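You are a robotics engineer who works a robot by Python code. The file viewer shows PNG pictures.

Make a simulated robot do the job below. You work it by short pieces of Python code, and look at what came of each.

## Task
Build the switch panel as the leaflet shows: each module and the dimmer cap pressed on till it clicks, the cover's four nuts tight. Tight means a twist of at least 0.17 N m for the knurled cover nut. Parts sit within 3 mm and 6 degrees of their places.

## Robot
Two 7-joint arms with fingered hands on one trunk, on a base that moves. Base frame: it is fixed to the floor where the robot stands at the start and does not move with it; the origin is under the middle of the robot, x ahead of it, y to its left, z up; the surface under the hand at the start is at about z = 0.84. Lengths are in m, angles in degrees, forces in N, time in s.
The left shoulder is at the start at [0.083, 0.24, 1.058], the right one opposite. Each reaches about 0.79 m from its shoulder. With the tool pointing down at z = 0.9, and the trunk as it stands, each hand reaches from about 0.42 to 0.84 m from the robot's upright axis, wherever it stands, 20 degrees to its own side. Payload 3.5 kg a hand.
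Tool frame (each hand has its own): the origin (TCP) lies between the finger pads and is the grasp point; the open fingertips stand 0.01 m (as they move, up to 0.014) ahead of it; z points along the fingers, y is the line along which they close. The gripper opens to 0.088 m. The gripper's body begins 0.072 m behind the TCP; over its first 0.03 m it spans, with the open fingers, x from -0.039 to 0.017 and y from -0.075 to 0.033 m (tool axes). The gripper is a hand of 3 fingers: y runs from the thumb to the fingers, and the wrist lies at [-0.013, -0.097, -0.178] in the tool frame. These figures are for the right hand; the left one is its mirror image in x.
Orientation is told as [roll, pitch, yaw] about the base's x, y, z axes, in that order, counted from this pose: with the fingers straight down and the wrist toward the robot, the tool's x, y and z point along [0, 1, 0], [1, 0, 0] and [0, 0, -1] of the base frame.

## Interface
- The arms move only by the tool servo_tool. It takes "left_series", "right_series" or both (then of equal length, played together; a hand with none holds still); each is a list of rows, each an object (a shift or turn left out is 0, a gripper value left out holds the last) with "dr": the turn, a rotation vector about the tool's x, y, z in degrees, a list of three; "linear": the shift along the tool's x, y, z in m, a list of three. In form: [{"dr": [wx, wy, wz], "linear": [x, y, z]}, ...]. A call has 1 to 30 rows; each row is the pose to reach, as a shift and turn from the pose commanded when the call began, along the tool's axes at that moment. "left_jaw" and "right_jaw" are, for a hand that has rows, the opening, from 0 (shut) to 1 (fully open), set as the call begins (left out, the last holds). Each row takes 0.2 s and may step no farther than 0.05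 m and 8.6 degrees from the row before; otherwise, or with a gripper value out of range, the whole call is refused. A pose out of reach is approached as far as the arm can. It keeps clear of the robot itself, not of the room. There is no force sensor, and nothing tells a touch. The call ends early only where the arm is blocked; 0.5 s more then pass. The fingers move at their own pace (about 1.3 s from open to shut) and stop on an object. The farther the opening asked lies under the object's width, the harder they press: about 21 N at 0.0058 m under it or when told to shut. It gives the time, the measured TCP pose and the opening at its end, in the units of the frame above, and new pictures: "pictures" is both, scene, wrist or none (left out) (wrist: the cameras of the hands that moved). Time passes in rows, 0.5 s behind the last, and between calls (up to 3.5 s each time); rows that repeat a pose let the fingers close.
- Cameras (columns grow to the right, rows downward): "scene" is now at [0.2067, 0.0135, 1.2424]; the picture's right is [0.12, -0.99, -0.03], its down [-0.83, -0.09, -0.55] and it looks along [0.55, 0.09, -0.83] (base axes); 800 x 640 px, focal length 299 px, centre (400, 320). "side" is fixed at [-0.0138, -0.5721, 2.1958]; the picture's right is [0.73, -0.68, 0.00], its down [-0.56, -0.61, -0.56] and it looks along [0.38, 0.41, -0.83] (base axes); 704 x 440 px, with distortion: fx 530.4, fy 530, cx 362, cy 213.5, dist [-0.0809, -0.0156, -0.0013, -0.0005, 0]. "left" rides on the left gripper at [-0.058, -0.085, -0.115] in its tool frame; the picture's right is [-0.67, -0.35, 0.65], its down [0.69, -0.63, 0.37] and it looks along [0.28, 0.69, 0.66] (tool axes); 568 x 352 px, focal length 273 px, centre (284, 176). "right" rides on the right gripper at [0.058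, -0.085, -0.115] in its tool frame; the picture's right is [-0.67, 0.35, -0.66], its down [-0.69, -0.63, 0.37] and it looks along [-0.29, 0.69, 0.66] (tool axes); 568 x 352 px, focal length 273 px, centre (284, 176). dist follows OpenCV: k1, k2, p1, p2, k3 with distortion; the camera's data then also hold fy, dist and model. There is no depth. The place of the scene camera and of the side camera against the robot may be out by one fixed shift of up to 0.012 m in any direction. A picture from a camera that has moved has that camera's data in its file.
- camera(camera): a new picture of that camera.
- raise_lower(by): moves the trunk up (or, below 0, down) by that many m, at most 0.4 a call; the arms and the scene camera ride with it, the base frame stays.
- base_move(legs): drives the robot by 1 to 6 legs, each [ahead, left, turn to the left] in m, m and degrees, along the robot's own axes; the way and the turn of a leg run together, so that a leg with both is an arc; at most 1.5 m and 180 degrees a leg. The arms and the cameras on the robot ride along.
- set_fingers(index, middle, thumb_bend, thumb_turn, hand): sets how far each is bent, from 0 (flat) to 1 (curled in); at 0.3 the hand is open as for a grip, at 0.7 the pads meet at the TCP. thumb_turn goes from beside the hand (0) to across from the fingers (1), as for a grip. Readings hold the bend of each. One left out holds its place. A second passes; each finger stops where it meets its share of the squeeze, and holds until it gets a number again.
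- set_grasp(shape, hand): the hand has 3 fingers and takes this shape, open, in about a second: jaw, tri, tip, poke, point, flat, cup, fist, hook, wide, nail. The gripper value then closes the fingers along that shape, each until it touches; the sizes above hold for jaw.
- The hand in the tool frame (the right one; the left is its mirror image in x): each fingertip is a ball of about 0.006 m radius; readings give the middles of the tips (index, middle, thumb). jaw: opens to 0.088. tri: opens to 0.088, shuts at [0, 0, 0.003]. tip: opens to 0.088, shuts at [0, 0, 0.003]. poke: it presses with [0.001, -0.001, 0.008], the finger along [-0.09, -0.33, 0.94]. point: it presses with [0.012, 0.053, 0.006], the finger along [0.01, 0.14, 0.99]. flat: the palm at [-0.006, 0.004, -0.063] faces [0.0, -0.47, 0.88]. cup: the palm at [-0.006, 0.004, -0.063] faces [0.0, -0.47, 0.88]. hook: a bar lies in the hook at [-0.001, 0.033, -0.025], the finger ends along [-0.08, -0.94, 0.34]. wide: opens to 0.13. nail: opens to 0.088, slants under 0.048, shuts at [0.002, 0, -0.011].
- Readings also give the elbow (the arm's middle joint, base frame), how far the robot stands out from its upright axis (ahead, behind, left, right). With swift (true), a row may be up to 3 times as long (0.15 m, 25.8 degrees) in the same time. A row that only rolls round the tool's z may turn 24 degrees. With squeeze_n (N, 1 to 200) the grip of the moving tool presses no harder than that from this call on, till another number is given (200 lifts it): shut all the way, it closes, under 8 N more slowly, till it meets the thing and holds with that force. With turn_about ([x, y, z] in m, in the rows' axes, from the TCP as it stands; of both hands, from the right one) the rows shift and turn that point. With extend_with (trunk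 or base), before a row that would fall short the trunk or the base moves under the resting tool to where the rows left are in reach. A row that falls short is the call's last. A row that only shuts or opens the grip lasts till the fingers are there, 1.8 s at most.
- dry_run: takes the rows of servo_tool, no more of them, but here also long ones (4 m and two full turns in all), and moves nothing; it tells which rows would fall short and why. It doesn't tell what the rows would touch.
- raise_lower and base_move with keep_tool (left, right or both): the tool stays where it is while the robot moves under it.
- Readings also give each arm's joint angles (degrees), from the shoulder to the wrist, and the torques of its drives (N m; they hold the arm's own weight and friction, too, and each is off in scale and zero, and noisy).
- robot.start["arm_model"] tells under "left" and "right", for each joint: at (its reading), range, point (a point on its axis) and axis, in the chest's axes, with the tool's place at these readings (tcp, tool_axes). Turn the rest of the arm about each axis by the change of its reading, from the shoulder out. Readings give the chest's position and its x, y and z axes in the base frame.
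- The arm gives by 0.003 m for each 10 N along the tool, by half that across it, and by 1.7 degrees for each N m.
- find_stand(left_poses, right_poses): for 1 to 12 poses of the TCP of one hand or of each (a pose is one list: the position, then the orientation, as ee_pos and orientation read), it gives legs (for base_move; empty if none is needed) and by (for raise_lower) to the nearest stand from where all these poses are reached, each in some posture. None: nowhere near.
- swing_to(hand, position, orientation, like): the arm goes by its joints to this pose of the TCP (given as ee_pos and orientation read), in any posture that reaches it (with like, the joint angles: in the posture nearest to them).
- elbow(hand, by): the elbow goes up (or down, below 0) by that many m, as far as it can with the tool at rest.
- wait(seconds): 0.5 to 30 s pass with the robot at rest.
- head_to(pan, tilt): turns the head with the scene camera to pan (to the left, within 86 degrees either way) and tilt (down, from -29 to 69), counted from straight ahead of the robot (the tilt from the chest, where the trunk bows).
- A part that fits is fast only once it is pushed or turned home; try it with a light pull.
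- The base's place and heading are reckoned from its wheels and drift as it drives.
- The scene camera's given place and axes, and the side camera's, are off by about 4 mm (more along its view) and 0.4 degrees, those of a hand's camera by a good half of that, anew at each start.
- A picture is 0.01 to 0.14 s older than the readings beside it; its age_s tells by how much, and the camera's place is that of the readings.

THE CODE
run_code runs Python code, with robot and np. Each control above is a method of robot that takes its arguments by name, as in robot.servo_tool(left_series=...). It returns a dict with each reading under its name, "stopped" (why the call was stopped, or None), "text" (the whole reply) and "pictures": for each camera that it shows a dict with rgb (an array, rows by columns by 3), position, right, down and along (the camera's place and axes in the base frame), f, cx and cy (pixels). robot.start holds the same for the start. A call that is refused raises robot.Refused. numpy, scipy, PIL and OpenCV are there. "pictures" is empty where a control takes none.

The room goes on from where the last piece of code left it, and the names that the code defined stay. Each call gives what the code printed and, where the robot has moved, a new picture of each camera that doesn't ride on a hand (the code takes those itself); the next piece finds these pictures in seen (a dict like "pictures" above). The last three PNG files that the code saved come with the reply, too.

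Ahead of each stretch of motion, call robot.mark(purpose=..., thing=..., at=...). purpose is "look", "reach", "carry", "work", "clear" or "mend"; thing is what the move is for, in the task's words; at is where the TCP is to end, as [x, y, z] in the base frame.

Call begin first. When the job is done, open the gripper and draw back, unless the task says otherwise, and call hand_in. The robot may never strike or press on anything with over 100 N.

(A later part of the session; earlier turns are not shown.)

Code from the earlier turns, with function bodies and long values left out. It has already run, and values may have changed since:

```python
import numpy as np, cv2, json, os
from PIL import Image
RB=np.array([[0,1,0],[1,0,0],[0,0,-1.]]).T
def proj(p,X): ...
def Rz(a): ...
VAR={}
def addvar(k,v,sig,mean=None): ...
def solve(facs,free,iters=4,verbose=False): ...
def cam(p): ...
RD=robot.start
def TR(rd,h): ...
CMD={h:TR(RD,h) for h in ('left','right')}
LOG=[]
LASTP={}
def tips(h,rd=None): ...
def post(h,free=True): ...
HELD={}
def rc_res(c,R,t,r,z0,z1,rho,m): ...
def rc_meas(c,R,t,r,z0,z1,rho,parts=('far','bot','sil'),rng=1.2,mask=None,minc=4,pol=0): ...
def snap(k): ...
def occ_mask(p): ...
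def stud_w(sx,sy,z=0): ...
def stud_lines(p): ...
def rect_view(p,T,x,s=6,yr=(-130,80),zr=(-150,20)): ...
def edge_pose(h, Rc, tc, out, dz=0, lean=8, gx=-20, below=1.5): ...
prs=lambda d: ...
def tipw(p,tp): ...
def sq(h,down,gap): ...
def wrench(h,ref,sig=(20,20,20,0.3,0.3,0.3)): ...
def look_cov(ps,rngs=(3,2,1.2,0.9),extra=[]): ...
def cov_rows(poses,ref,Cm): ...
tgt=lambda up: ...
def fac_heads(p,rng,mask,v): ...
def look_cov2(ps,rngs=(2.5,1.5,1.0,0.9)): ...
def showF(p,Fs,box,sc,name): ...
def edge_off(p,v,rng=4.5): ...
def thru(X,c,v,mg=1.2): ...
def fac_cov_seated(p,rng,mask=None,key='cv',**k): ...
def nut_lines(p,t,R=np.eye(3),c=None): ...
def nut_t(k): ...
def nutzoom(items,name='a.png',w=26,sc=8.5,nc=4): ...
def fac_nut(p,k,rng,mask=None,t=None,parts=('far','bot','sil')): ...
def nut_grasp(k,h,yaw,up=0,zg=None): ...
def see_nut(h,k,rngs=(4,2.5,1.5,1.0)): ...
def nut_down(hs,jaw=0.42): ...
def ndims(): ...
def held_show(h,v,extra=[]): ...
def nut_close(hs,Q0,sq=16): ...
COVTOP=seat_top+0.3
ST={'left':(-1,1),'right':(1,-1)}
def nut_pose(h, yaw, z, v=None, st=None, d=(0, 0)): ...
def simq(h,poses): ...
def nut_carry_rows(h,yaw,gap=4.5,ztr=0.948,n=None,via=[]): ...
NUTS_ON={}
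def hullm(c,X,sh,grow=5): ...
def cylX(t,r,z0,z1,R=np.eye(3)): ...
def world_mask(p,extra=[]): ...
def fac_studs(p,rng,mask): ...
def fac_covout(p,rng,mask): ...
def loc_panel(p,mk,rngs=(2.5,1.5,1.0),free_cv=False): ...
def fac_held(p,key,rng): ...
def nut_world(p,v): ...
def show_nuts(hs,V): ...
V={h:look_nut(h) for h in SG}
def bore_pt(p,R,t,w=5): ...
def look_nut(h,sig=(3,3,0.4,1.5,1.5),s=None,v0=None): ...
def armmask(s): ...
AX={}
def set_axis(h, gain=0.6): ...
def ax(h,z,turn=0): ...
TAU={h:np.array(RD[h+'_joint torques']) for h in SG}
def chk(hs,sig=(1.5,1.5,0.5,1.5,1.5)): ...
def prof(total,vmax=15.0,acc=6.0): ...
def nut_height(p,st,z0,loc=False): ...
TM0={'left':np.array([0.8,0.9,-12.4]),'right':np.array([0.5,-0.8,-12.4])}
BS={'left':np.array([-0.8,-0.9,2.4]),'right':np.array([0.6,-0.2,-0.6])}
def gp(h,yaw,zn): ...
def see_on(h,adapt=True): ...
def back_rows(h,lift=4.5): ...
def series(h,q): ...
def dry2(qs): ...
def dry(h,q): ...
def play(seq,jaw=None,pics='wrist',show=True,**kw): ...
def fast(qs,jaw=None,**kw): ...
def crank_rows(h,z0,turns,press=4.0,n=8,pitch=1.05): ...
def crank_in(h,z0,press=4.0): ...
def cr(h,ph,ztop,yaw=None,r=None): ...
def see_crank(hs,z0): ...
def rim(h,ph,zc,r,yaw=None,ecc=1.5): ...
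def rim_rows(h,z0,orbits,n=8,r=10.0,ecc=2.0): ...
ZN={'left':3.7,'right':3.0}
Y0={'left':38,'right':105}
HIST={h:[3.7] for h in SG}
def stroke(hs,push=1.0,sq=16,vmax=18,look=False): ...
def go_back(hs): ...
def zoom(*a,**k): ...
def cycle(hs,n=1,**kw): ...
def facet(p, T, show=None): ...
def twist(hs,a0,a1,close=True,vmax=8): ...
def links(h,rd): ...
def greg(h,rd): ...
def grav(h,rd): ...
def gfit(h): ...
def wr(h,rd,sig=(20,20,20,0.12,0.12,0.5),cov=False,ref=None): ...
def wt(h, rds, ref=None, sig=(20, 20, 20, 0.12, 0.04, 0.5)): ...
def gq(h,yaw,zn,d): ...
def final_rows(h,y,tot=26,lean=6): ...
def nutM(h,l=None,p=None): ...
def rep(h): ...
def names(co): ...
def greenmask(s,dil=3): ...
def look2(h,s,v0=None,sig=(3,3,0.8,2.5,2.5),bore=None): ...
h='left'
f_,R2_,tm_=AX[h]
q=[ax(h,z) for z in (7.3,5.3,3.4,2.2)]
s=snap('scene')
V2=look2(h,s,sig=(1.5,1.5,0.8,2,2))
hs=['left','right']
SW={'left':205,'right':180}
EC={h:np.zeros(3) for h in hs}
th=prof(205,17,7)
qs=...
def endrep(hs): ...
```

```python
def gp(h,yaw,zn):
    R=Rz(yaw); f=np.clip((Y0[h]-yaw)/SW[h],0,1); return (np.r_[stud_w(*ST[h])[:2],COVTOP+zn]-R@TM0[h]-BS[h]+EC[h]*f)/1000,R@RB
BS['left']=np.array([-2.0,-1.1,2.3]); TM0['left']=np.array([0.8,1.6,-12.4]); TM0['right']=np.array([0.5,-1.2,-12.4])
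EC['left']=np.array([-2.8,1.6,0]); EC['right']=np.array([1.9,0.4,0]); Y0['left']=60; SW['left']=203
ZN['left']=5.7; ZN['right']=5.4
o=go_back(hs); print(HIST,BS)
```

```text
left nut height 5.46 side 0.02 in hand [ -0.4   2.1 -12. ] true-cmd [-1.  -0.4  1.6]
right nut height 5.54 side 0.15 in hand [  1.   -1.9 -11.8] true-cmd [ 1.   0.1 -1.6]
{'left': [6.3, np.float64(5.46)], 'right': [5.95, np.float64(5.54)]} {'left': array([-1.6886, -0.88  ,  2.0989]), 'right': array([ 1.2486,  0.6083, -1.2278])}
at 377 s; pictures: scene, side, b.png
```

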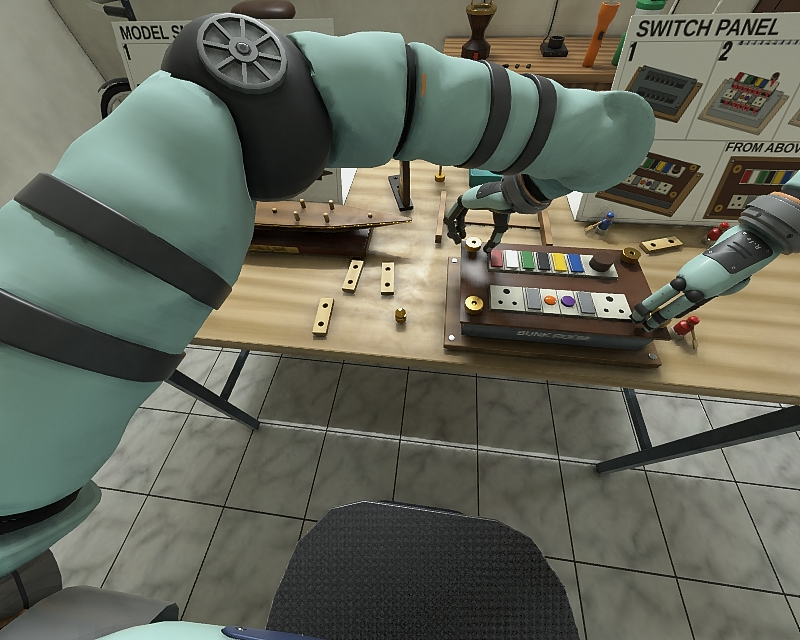

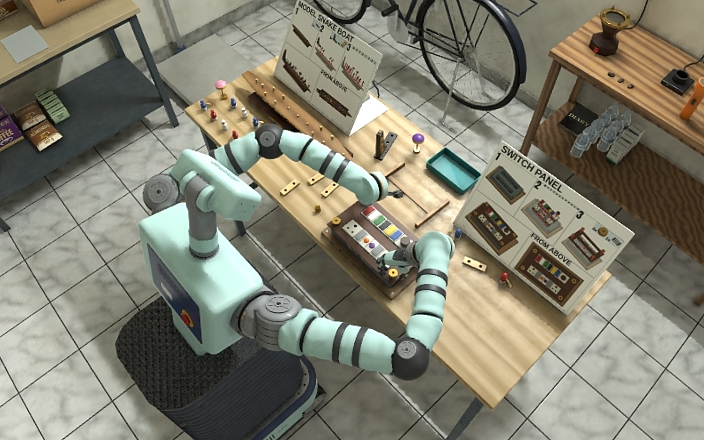

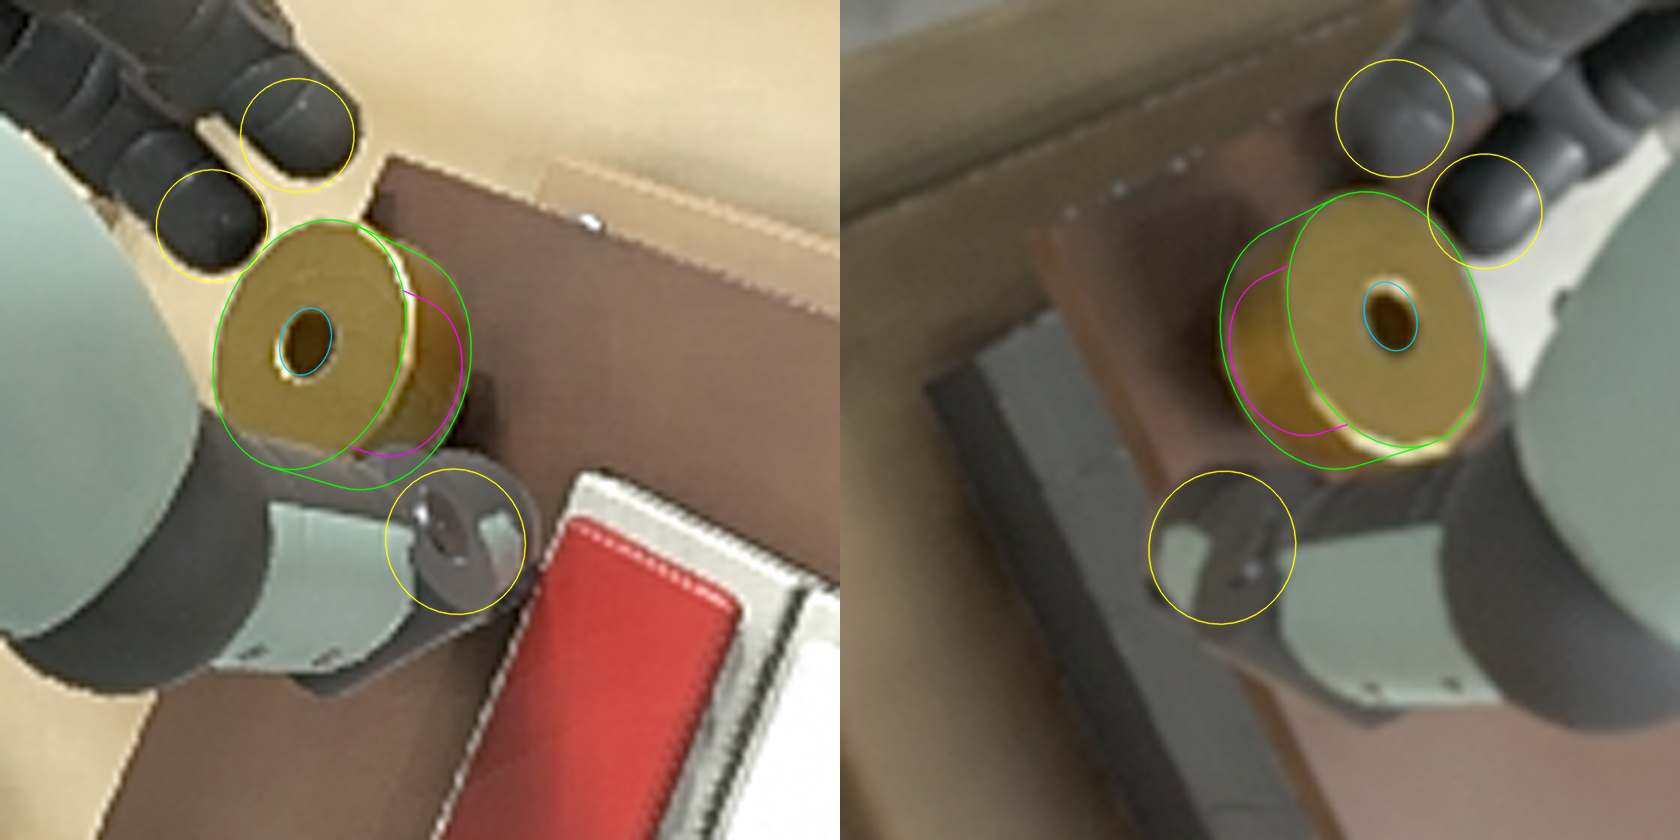

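```python
def back_rows(h,lift=5.5,y0=None,y1=None):
    c=CMD[h]; y1=Y0[h]-SW[h] if y1 is None else y1; y0=Y0[h] if y0 is None else y0; th=prof(y0-y1,20,8); L=[min(lift,4+0.8*i,1.1*(len(th)-1-i)+1.1) for i in range(len(th))]
    g=gp(h,y1,ZN[h]+2.8)
    return [((gp(h,y1,ZN[h]+0.6)[0]+c[0])/2,c[1]),g]+[gp(h,y1+a,ZN[h]+l) for a,l in zip(th,L)]+[gp(h,y0,ZN[h])]
def go_back(hs,jaw=0.375):
    robot.mark(purpose='work',thing='cover nut',at=list(gp(hs[-1],Y0[hs[-1]],ZN[hs[-1]])[0]))
    fast({h:back_rows(h) for h in hs},jaw={h:jaw for h in hs},show=False); o={h:see_on(h) for h in hs}
    for h in hs:
        HIST[h].append(float(o[h][0])); d=0.3*(o[h][1]-BS[h]); BS[h]=BS[h]+d; EC[h]=EC[h]+d*[1,1,0]; print('      open F',wt(h,LOG[-1])[0][:3].round(1))
    Image.fromarray(np.hstack([o[h][2] for h in hs])).save('b.png'); return o
def stroke(hs,push=0.8,sq=16,vmax=18):
    th=prof(max(SW[h] for h in hs),vmax,7); qs={h:[CMD[h]]+[gp(h,Y0[h]-a,ZN[h]-0.55*a/180-push*min(1,(i+1)/2)) for i,a in enumerate(th*SW[h]/th[-1])] for h in hs}
    robot.mark(purpose='work',thing='cover nut',at=list(qs[hs[-1]][-1][0]))
    fast(qs,jaw={h:0.0 for h in hs},squeeze_n=sq,show=False); W=endrep(hs)
    for h in hs: EC[h]=EC[h]-0.2*(TR(RD,h)[1]@W[h][:3])*[1,1,0]
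    return max(nutM(h) for h in hs)
def cycle(hs,n=1):
    for i in range(n):
        for h in hs: ZN[h]=HIST[h][-1]
        m=stroke(hs)
        if m>0.14: print('resists'); break
        for h in hs: ZN[h]=HIST[h][-1]-0.55*SW[h]/180
        go_back(hs)
        if any(HIST[h][-2]-HIST[h][-1]<0.2 for h in hs): print('little progress'); break
cycle(hs,3); print(HIST,EC)
```

```text
left t 381.7 F [ 7.5 -4.3  1.7] Mz -0.00 tips [[-6.0, 13.0, 3.0], [10.0, 15.0, 4.0], [-1.0, -13.0, 1.0]] err [-0.2 -0.4  3. ] Fbase [ 7.9 -3.5 -1.7]
   right t 381.7 F [-4.3  4.6 -2.8] Mz -0.09 tips [[5.0, 12.0, 3.0], [-9.0, 15.0, 3.0], [-1.0, -14.0, 1.0]] err [ 1.6  1.8 -0.1] Fbase [-1.9 -6.   2.8]
left nut height 5.34 side -0.14 in hand [ -0.1   3.1 -12.1] true-cmd [ 0.1 -0.8  2.3]
right nut height 4.63 side -0.15 in hand [  1.1  -0.5 -12.4] true-cmd [ 2.2  0.4 -1.6]
      open F [-0.5 -1.2  1.1]
      open F [-0.1  0.3  1.2]
little progress
{'left': [6.3, np.float64(5.46), 5.34], 'right': [5.95, np.float64(5.54), 4.63]} {'left': array([-3.8515,  2.3158,  0.    ]), 'right': array([2.5671, 1.5295, 0.    ])}
at 385 s; pictures: scene, side, b.png
```

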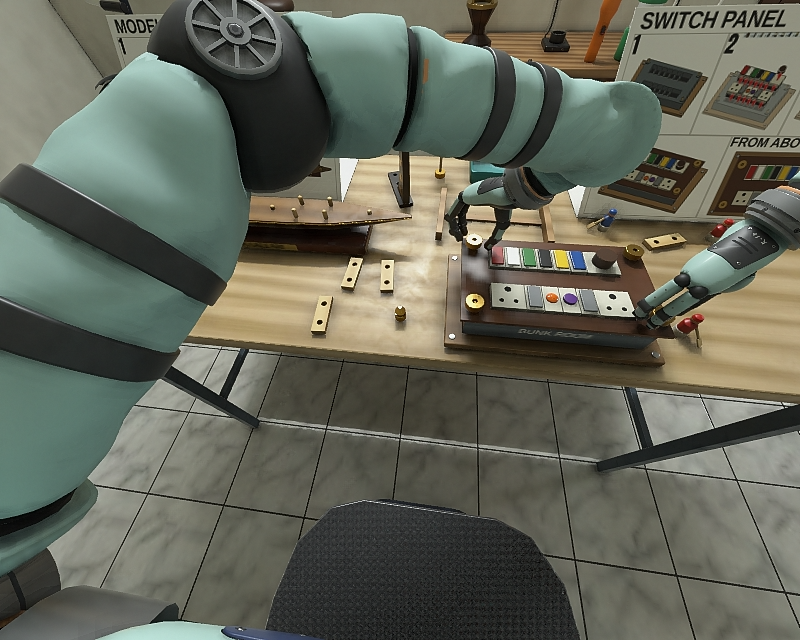

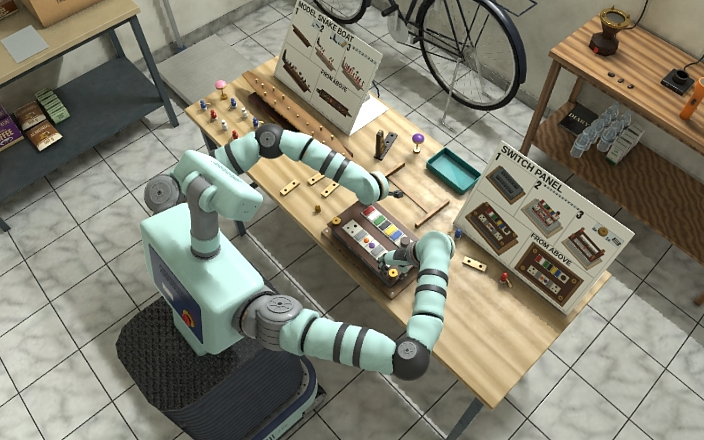

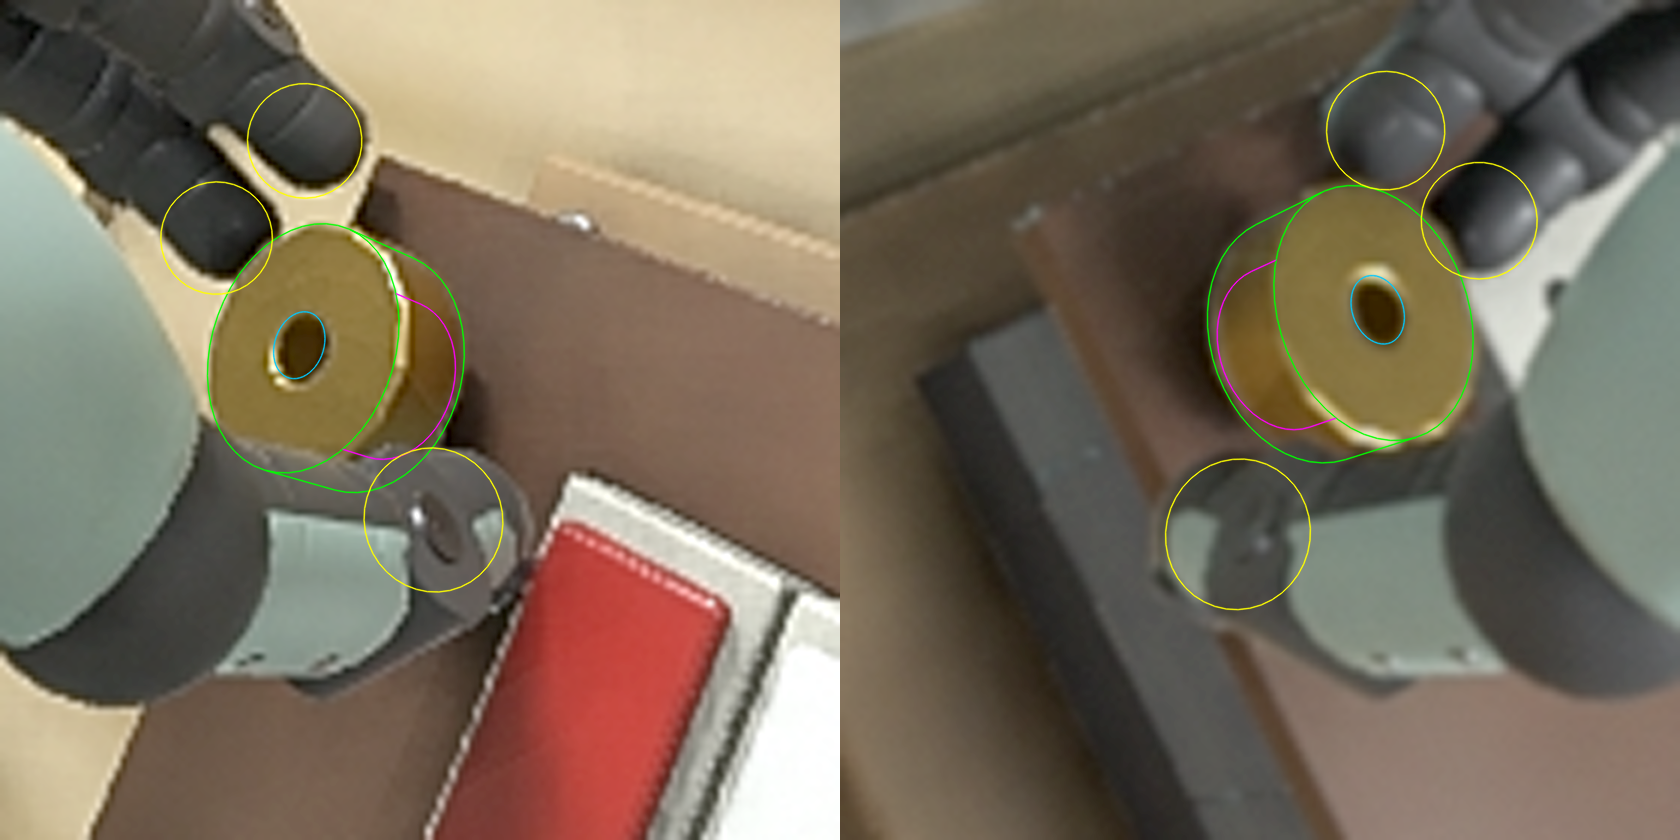

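```python
def scene_h(s,st,z0):
    t0=stud_w(*st); addvar('nz',[z0],[5]); addvar('nxy',[0,0],[1.0,1.0]); T=lambda: np.r_[t0[:2]+VAR['nxy'],COVTOP+VAR['nz'][0]]
    loc_panel(s,armmask(s)|world_mask(s,[cylX(stud_w(*x)*[1,1,0],16,898,925) for x in((1,1),(-1,-1))]),rngs=(2.0,0.9)); gm=greenmask(s)
    d=(T()/1000-cam(s)['position'])[:2]; d/=np.linalg.norm(d)
    for rg in(2,1.2,1.0):
        m=rc_meas(cam(s),np.eye(3),T(),*ndims(),rng=rg,mask=gm,minc=8); ub=bore_pt(s,np.eye(3),T(),3.6)
        Fs=[dict(vars=['nz','nxy'],f=lambda: rc_res(cam(s),np.eye(3),T(),*ndims(),m),sig=0.5,c=0.5),dict(vars=['nxy'],f=lambda: np.array([VAR['nxy']@d]),sig=0.01,c=100)]
        solve(Fs,['nz','nxy'])
    return round(VAR['nz'][0],2),VAR['nxy'].round(2),len(Fs[0]['f']()),(ub-proj(cam(s),(T()+[0,0,13.6])[None]/1000)[0]).round(2)
for i in range(2):
    for h in hs: snap(h); see_on(h)
for i in range(2):
    s=snap('scene'); print([scene_h(s,st,z) for st,z in(((1,1),5),((-1,1),2),((1,-1),2))])
```

```text
left nut height 5.35 side -0.15 in hand [ -0.1   3.1 -12.1] true-cmd [ 0.1 -0.8  2.3]
right nut height 4.62 side -0.16 in hand [  1.1  -0.5 -12.4] true-cmd [ 2.2  0.4 -1.6]
left nut height 5.34 side -0.16 in hand [ -0.1   3.1 -12.1] true-cmd [ 0.1 -0.8  2.3]
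right nut height 4.6 side -0.16 in hand [  1.2  -0.5 -12.4] true-cmd [ 2.2  0.4 -1.6]
[(np.float64(4.66), array([0.06, 0.37]), 25, array([ 0.18, -0.13])), (np.float64(1.73), array([0.06, 0.27]), 26, array([ 0.02, -0.62])), (np.float64(1.81), array([-0.13, -0.17]), 30, array([-0.19, -0.31]))]
[(np.float64(4.68), array([0.06, 0.37]), 25, array([ 0.18, -0.13])), (np.float64(1.77), array([0.07, 0.29]), 27, array([ 0.05, -0.61])), (np.float64(1.83), array([-0.13, -0.17]), 30, array([-0.2 , -0.31]))]
at 385 s; pictures: b.png
```

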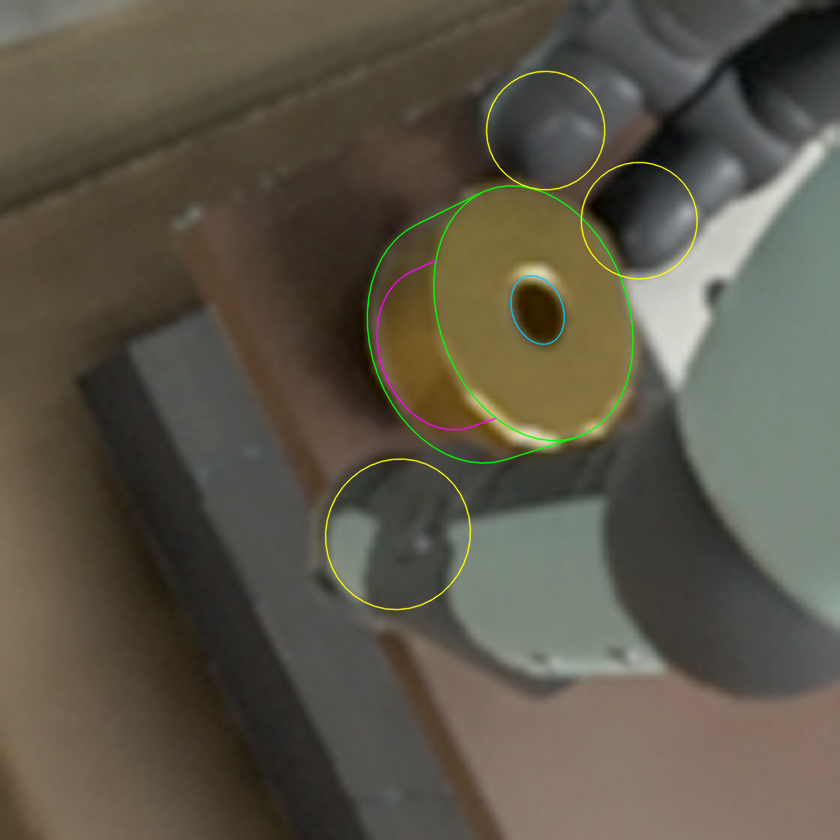

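```python
HIST['left'][-1]=5.1; HIST['right'][-1]=4.8; SH=[4.67]
def cycle(hs,n=1):
    for i in range(n):
        for h in hs: ZN[h]=HIST[h][-1]
        m=stroke(hs)
        if m>0.14: print('resists'); break
        for h in hs: ZN[h]=HIST[h][-1]-0.55*SW[h]/180
        go_back(hs)
        if 'left' in hs: SH.append(float(scene_h(snap('scene'),(1,1),ZN['left']-0.4)[0])); print('      scene left',SH[-1])
        for h in hs: HIST[h][-1]=round(0.6*(HIST[h][-1] if h=='right' else (HIST[h][-1]+SH[-1]+0.45)/2)+0.4*ZN[h],2)
        if any(HIST[h][-2]-HIST[h][-1]<0.3 for h in hs): print('little progress'); break
cycle(hs,3); print(HIST,SH,EC)
```

```text
left t 389.2 F [3.5 0.5 1.4] Mz 0.02 tips [[-6.0, 12.0, 3.0], [11.0, 17.0, 3.0], [0.0, -13.0, 2.0]] err [0.4 1.  1.8] Fbase [ 1.7 -3.1 -1.4]
   right t 389.2 F [0.6 1.7 0.1] Mz 0.02 tips [[5.0, 13.0, 2.0], [-11.0, 14.0, 3.0], [-1.0, -14.0, 2.0]] err [ 0.2  0.2 -0. ] Fbase [ 1.2 -1.3 -0.1]
left nut height 4.48 side -0.25 in hand [ -0.4   2.  -11.7] true-cmd [-0.2 -0.   1.5]
right nut height 4.43 side -0.43 in hand [  0.1  -0.9 -11.5] true-cmd [ 1.6  1.  -2. ]
      open F [-0.7 -0.7  0.9]
      open F [-0.2 -0.8 -0.8]
      scene left 4.04
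   left t 398.4 F [ 4.6 -3.1  2.3] Mz 0.03 tips [[-5.0, 12.0, 2.0], [10.0, 16.0, 4.0], [1.0, -14.0, 2.0]] err [ 0.1 -0.9  1.8] Fbase [ 5.2 -1.8 -2.3]
   right t 398.4 F [-2.6  0.7 -0.9] Mz 0.09 tips [[6.0, 13.0, 3.0], [-10.0, 14.0, 3.0], [-1.0, -13.0, 2.0]] err [ 0.7  1.8 -0.1] Fbase [-2.1 -1.7  0.9]
left nut height 3.96 side 0.08 in hand [  0.4   1.3 -11.8] true-cmd [-0.9 -0.1  1.5]
right nut height 4.04 side -0.3 in hand [  0.9  -1.6 -12.2] true-cmd [ 1.4  0.2 -1.5]
      open F [-1.5 -1.3  0.6]
      open F [ 0.1 -0.1 -0.6]
      scene left 3.33
   left t 407.2 F [ 1.4  1.1 -0.3] Mz 0.00 tips [[-4.0, 11.0, 3.0], [9.0, 15.0, 3.0], [2.0, -15.0, 2.0]] err [ 1.5 -0.7  2.7] Fbase [-0.  -1.8  0.3]
   right t 407.2 F [ 2.4 -0.  -0. ] Mz -0.02 tips [[6.0, 12.0, 3.0], [-11.0, 15.0, 3.0], [-2.0, -15.0, 2.0]] err [ 0.2 -0.2 -0.6] Fbase [2.2 1.1 0. ]
left nut height 3.21 side -0.02 in hand [ -0.3   1.8 -11.7] true-cmd [-0.2  0.3  1.1]
right nut height 3.13 side -0.2 in hand [  0.7  -0.9 -12.8] true-cmd [ 1.9  0.5 -1.4]
      open F [-1.1 -1.6  1.3]
      open F [-0.3  0.1 -0.3]
      scene left 2.94
{'left': [6.3, np.float64(5.46), 5.1, 4.48, 3.87, 3.28], 'right': [5.95, np.float64(5.54), 4.8, 4.36, 3.95, 3.24]} [4.67, 4.04, 3.33, 2.94] {'left': array([-4.7314,  4.2805,  0.    ]), 'right': array([2.3852, 1.8969, 0.    ])}
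at 412 s; pictures: scene, side, b.png
```

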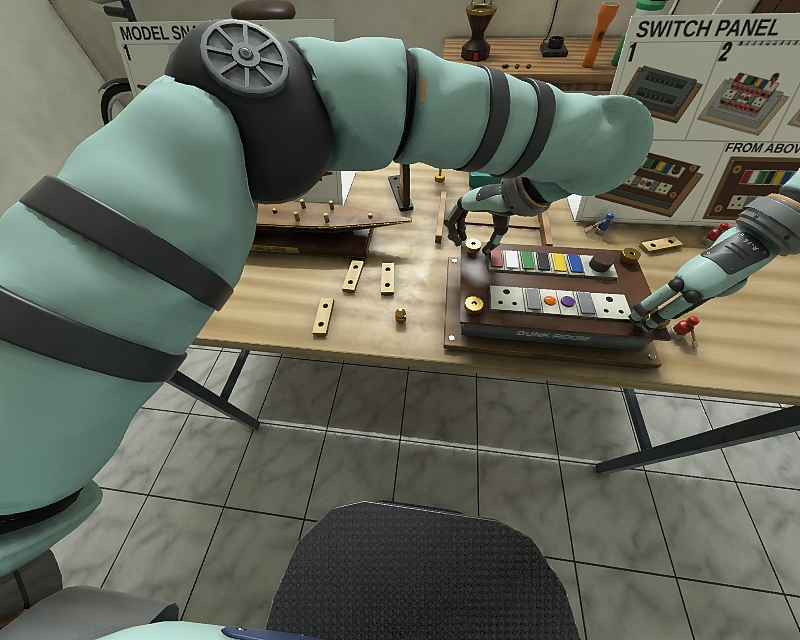

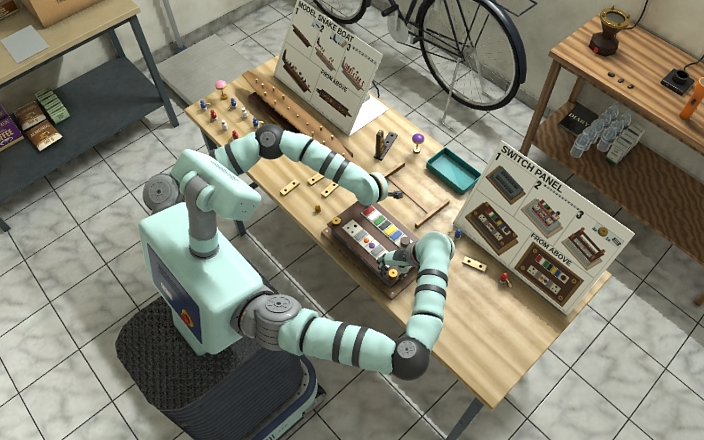

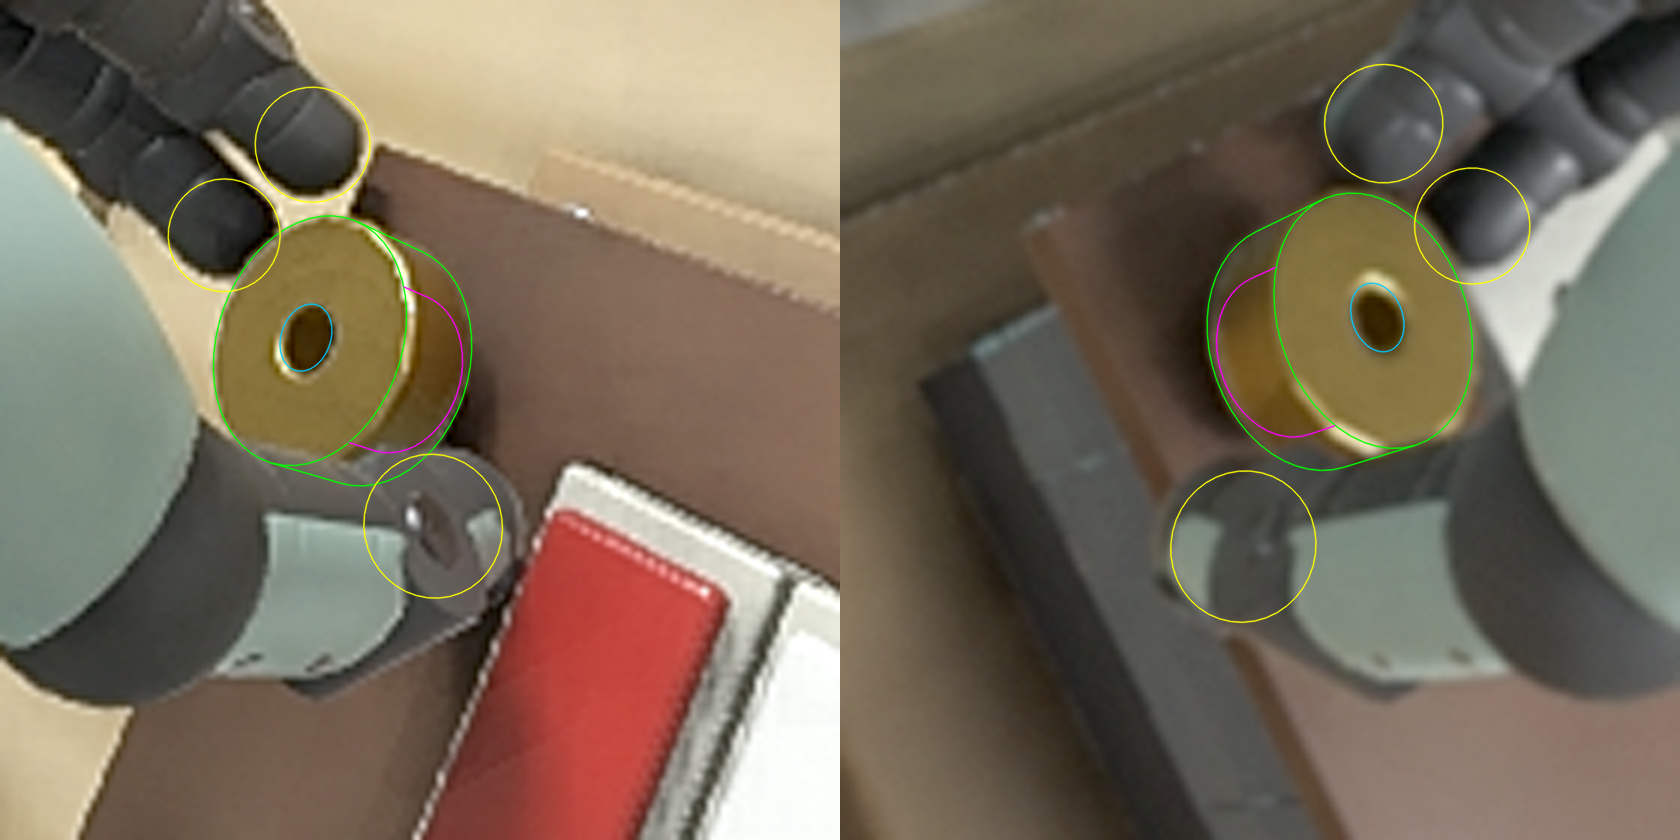

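```python
for h in hs: ZN[h]=HIST[h][-1]
m=stroke(hs,push=0.5)
if m<0.14:
    for h in hs: ZN[h]=HIST[h][-1]-0.55*SW[h]/180
    Y0['left']=48; SW['left']=191
    go_back(hs); SH.append(float(scene_h(snap('scene'),(1,1),2.3)[0])); print(HIST,SH,ZN)
```

```text
left t 416.5 F [-2.1  1.3 -1.3] Mz 0.02 tips [[-6.0, 11.0, 3.0], [9.0, 14.0, 2.0], [1.0, -15.0, 2.0]] err [-0.5 -1.   2.4] Fbase [-2.3  0.9  1.2]
   right t 416.5 F [ 6.1 -1.2  2.3] Mz 0.01 tips [[4.0, 15.0, 3.0], [-9.0, 15.0, 3.0], [-1.0, -14.0, 2.0]] err [-1.4  0.3  0.4] Fbase [ 5.   3.8 -2.2]
left nut height 3.03 side -0.15 in hand [  1.1   2.2 -12.6] true-cmd [-0.4 -0.8  2.2]
right nut height 3.05 side -0.32 in hand [  0.7  -1.6 -11.7] true-cmd [ 1.4  0.2 -1.8]
      open F [-0.5 -0.3  0.4]
      open F [-0.  -0.2 -0.8]
{'left': [6.3, np.float64(5.46), 5.1, 4.48, 3.87, 3.28, 3.03], 'right': [5.95, np.float64(5.54), 4.8, 4.36, 3.95, 3.24, 3.05]} [4.67, 4.04, 3.33, 2.94, 2.2] {'left': 2.659722222222222, 'right': 2.6900000000000004}
at 421 s; pictures: scene, side, b.png
```

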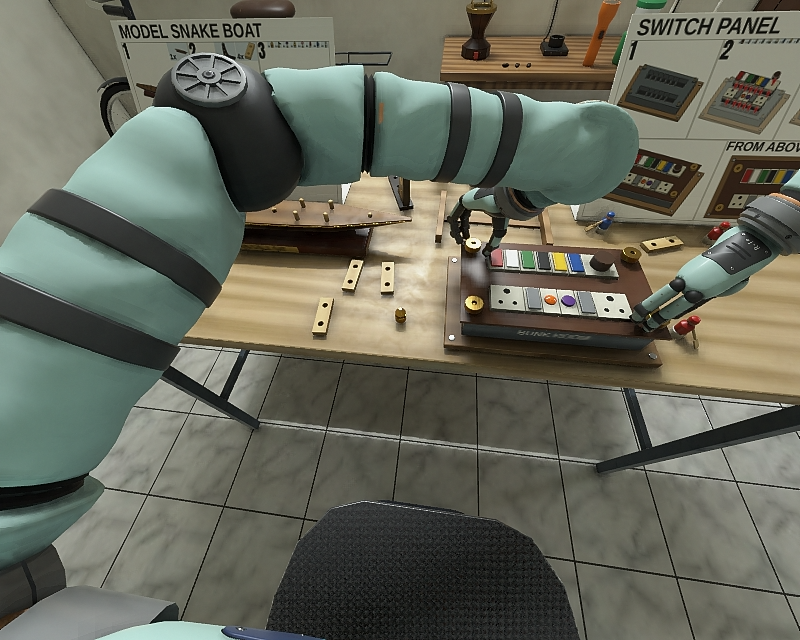

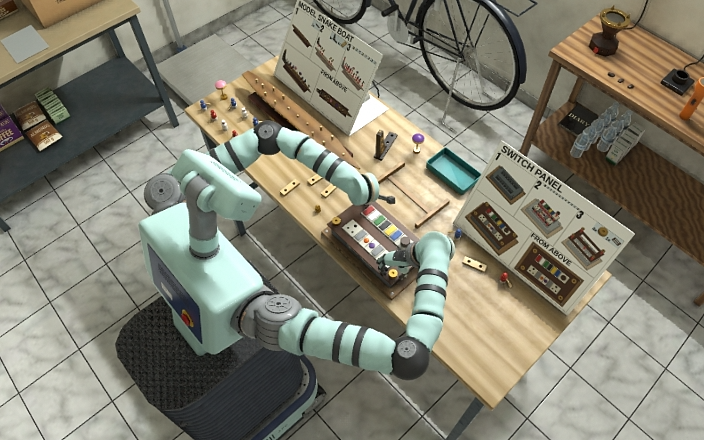

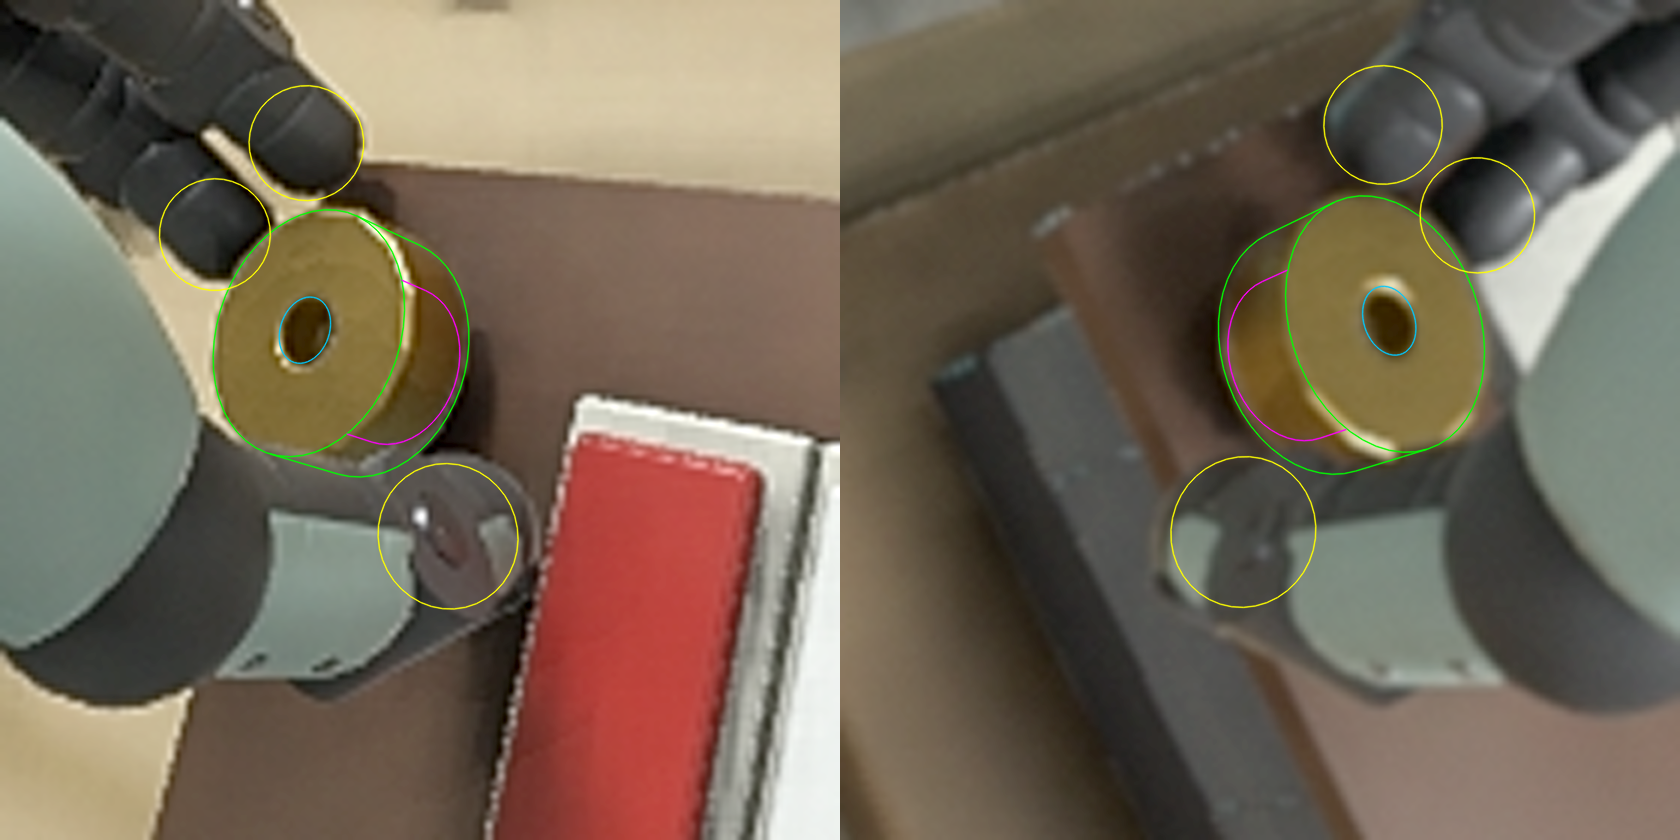

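```python
ZN['left']=2.7; ZN['right']=2.75; ANG={h:0. for h in hs}; LEAN={h:0. for h in hs}
def turn_on(d,close=False,vmax=14,lean=None):
    th=prof(max(d.values()),vmax,5); qs={}
    for h in d:
        A=ANG[h]+th*d[h]/th[-1]; l1=LEAN[h] if lean is None else lean.get(h,LEAN[h]); Ls=[LEAN[h]+(l1-LEAN[h])*min(1,(i+1)/3) for i in range(len(A))]
        qs[h]=([CMD[h]] if close else [])+[gq(h,Y0[h]-a,ZN[h]-0.5*a/180,[0,-l]) for a,l in zip(A,Ls)]; ANG[h]=A[-1]; LEAN[h]=Ls[-1]
    robot.mark(purpose='work',thing='cover nut',at=list(qs[h][-1][0]))
    fast(qs,jaw={h:0.0 for h in d},squeeze_n=200,show=False); endrep(list(d)); print(ANG)
    Image.fromarray(np.hstack([zoom(LASTP[h],x0,150,x0+180,330,4,'b.png',gamma=0.7) for h,x0 in (('left',210),('right',180)) if h in d])).save('b.png')
turn_on({'left':125,'right':120},close=True)
```

```text
left t 424.9 F [ 4.4 -6.1 -0.1] Mz 0.04 tips [[-6.0, 14.0, 3.0], [10.0, 17.0, 3.0], [-2.0, -12.0, 2.0]] err [-0.2 -0.9  1. ] Fbase [2.9 6.9 0. ]
   right t 424.9 F [-12.1  -0.7  -2. ] Mz 0.03 tips [[7.0, 10.0, 3.0], [-10.0, 17.0, 4.0], [1.0, -13.0, 2.0]] err [-1.3  5.  -1. ] Fbase [ -1.5 -12.    1.9]
{'left': np.float64(125.0), 'right': np.float64(120.0)}
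at 425 s; pictures: scene, side, b.png
```

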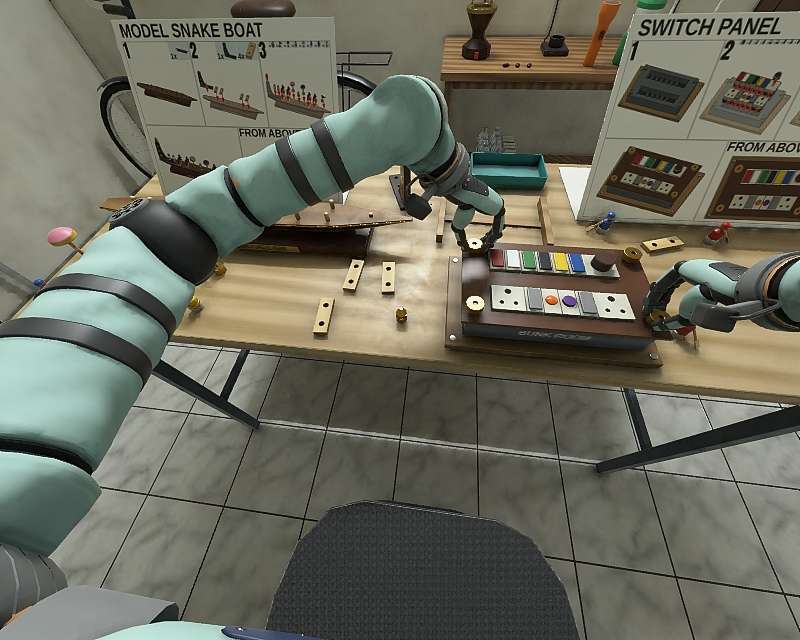

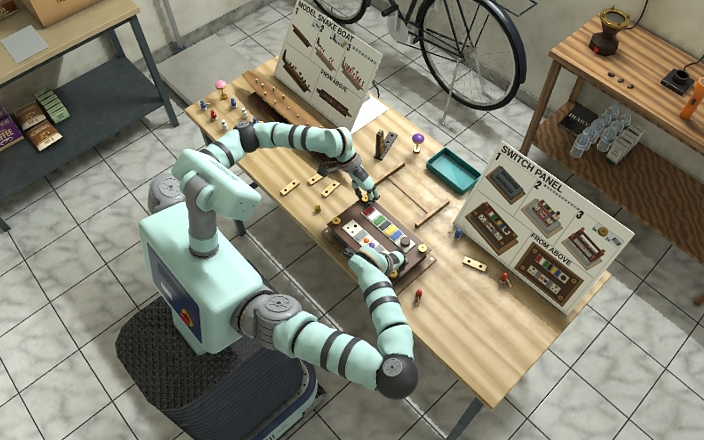

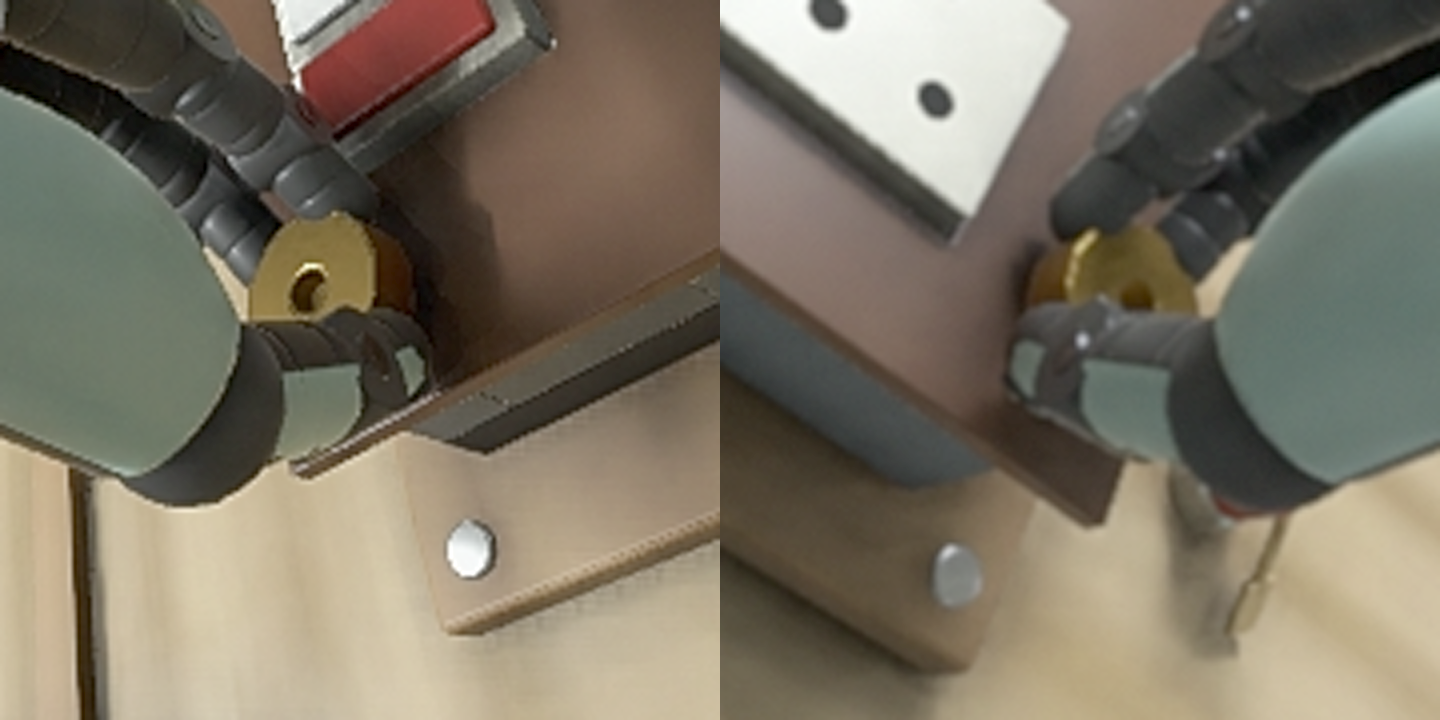

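```python
turn_on({'left':33,'right':17},vmax=10)
```

```text
left t 426.4 F [ 0.3 -4.9 -1.1] Mz -0.01 tips [[-6.0, 14.0, 4.0], [10.0, 17.0, 3.0], [1.0, -12.0, 2.0]] err [-0.2  0.7  0.7] Fbase [2.  4.5 1. ]
   right t 426.4 F [-12.6   1.3  -2.3] Mz 0.06 tips [[7.0, 8.0, 3.0], [-9.0, 17.0, 3.0], [-1.0, -13.0, 2.0]] err [ 1.5  3.8 -1.4] Fbase [ -3.3 -12.3   2.2]
{'left': np.float64(158.0), 'right': np.float64(137.0)}
at 426 s; pictures: scene, side, b.png
```

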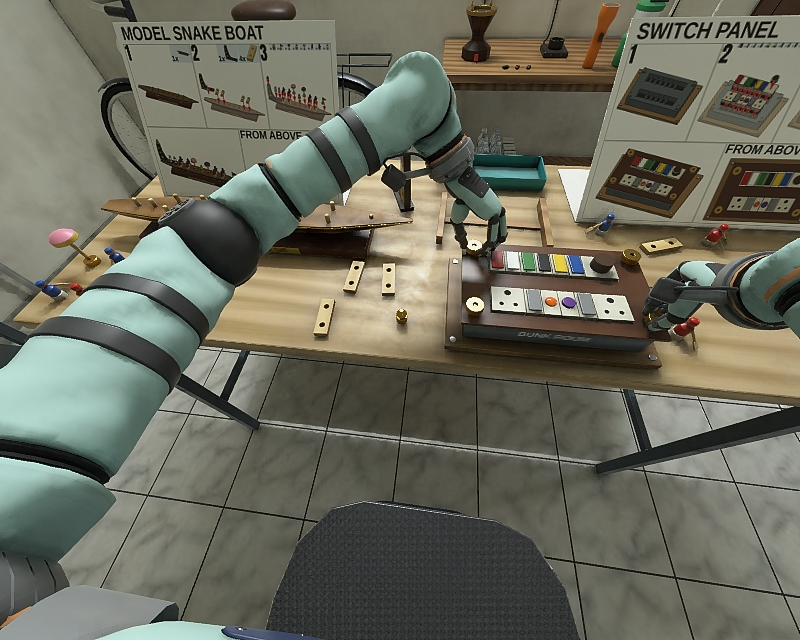

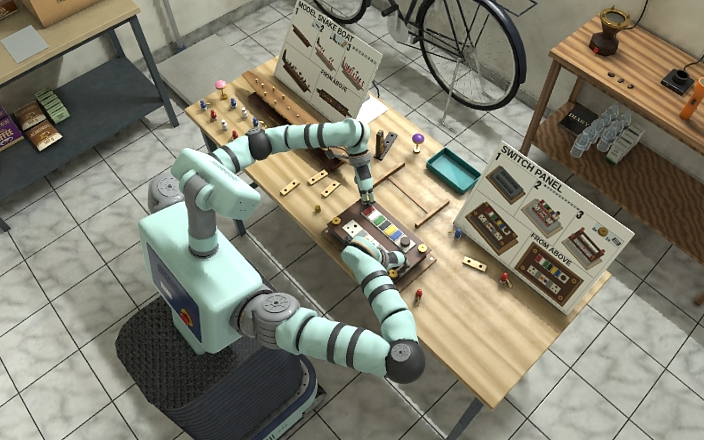

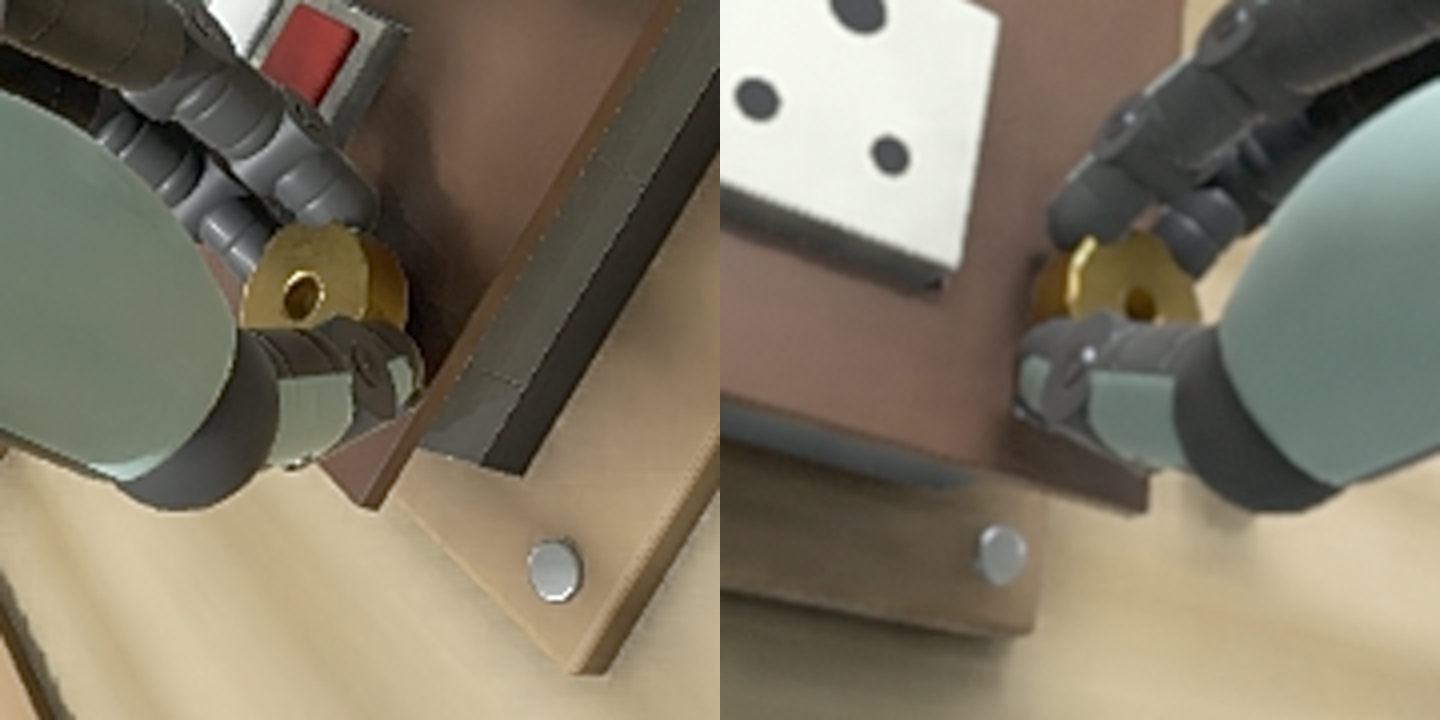

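```python
turn_on({'left':35,'right':38},vmax=10)
```

```text
left t 428.2 F [-0.4 -2.6  0.9] Mz -0.00 tips [[-6.0, 12.0, 3.0], [9.0, 16.0, 3.0], [-1.0, -13.0, 2.0]] err [ 1.9 -0.5  1.2] Fbase [ 1.9  1.9 -0.9]
   right t 428.2 F [-17.8  -1.3  -2.3] Mz -0.03 tips [[6.0, 8.0, 3.0], [-9.0, 17.0, 3.0], [-0.0, -11.0, 1.0]] err [ 4.2  3.  -0.9] Fbase [-15.9  -8.    2.2]
{'left': np.float64(193.0), 'right': np.float64(175.0)}
at 428 s; pictures: scene, side, b.png
```

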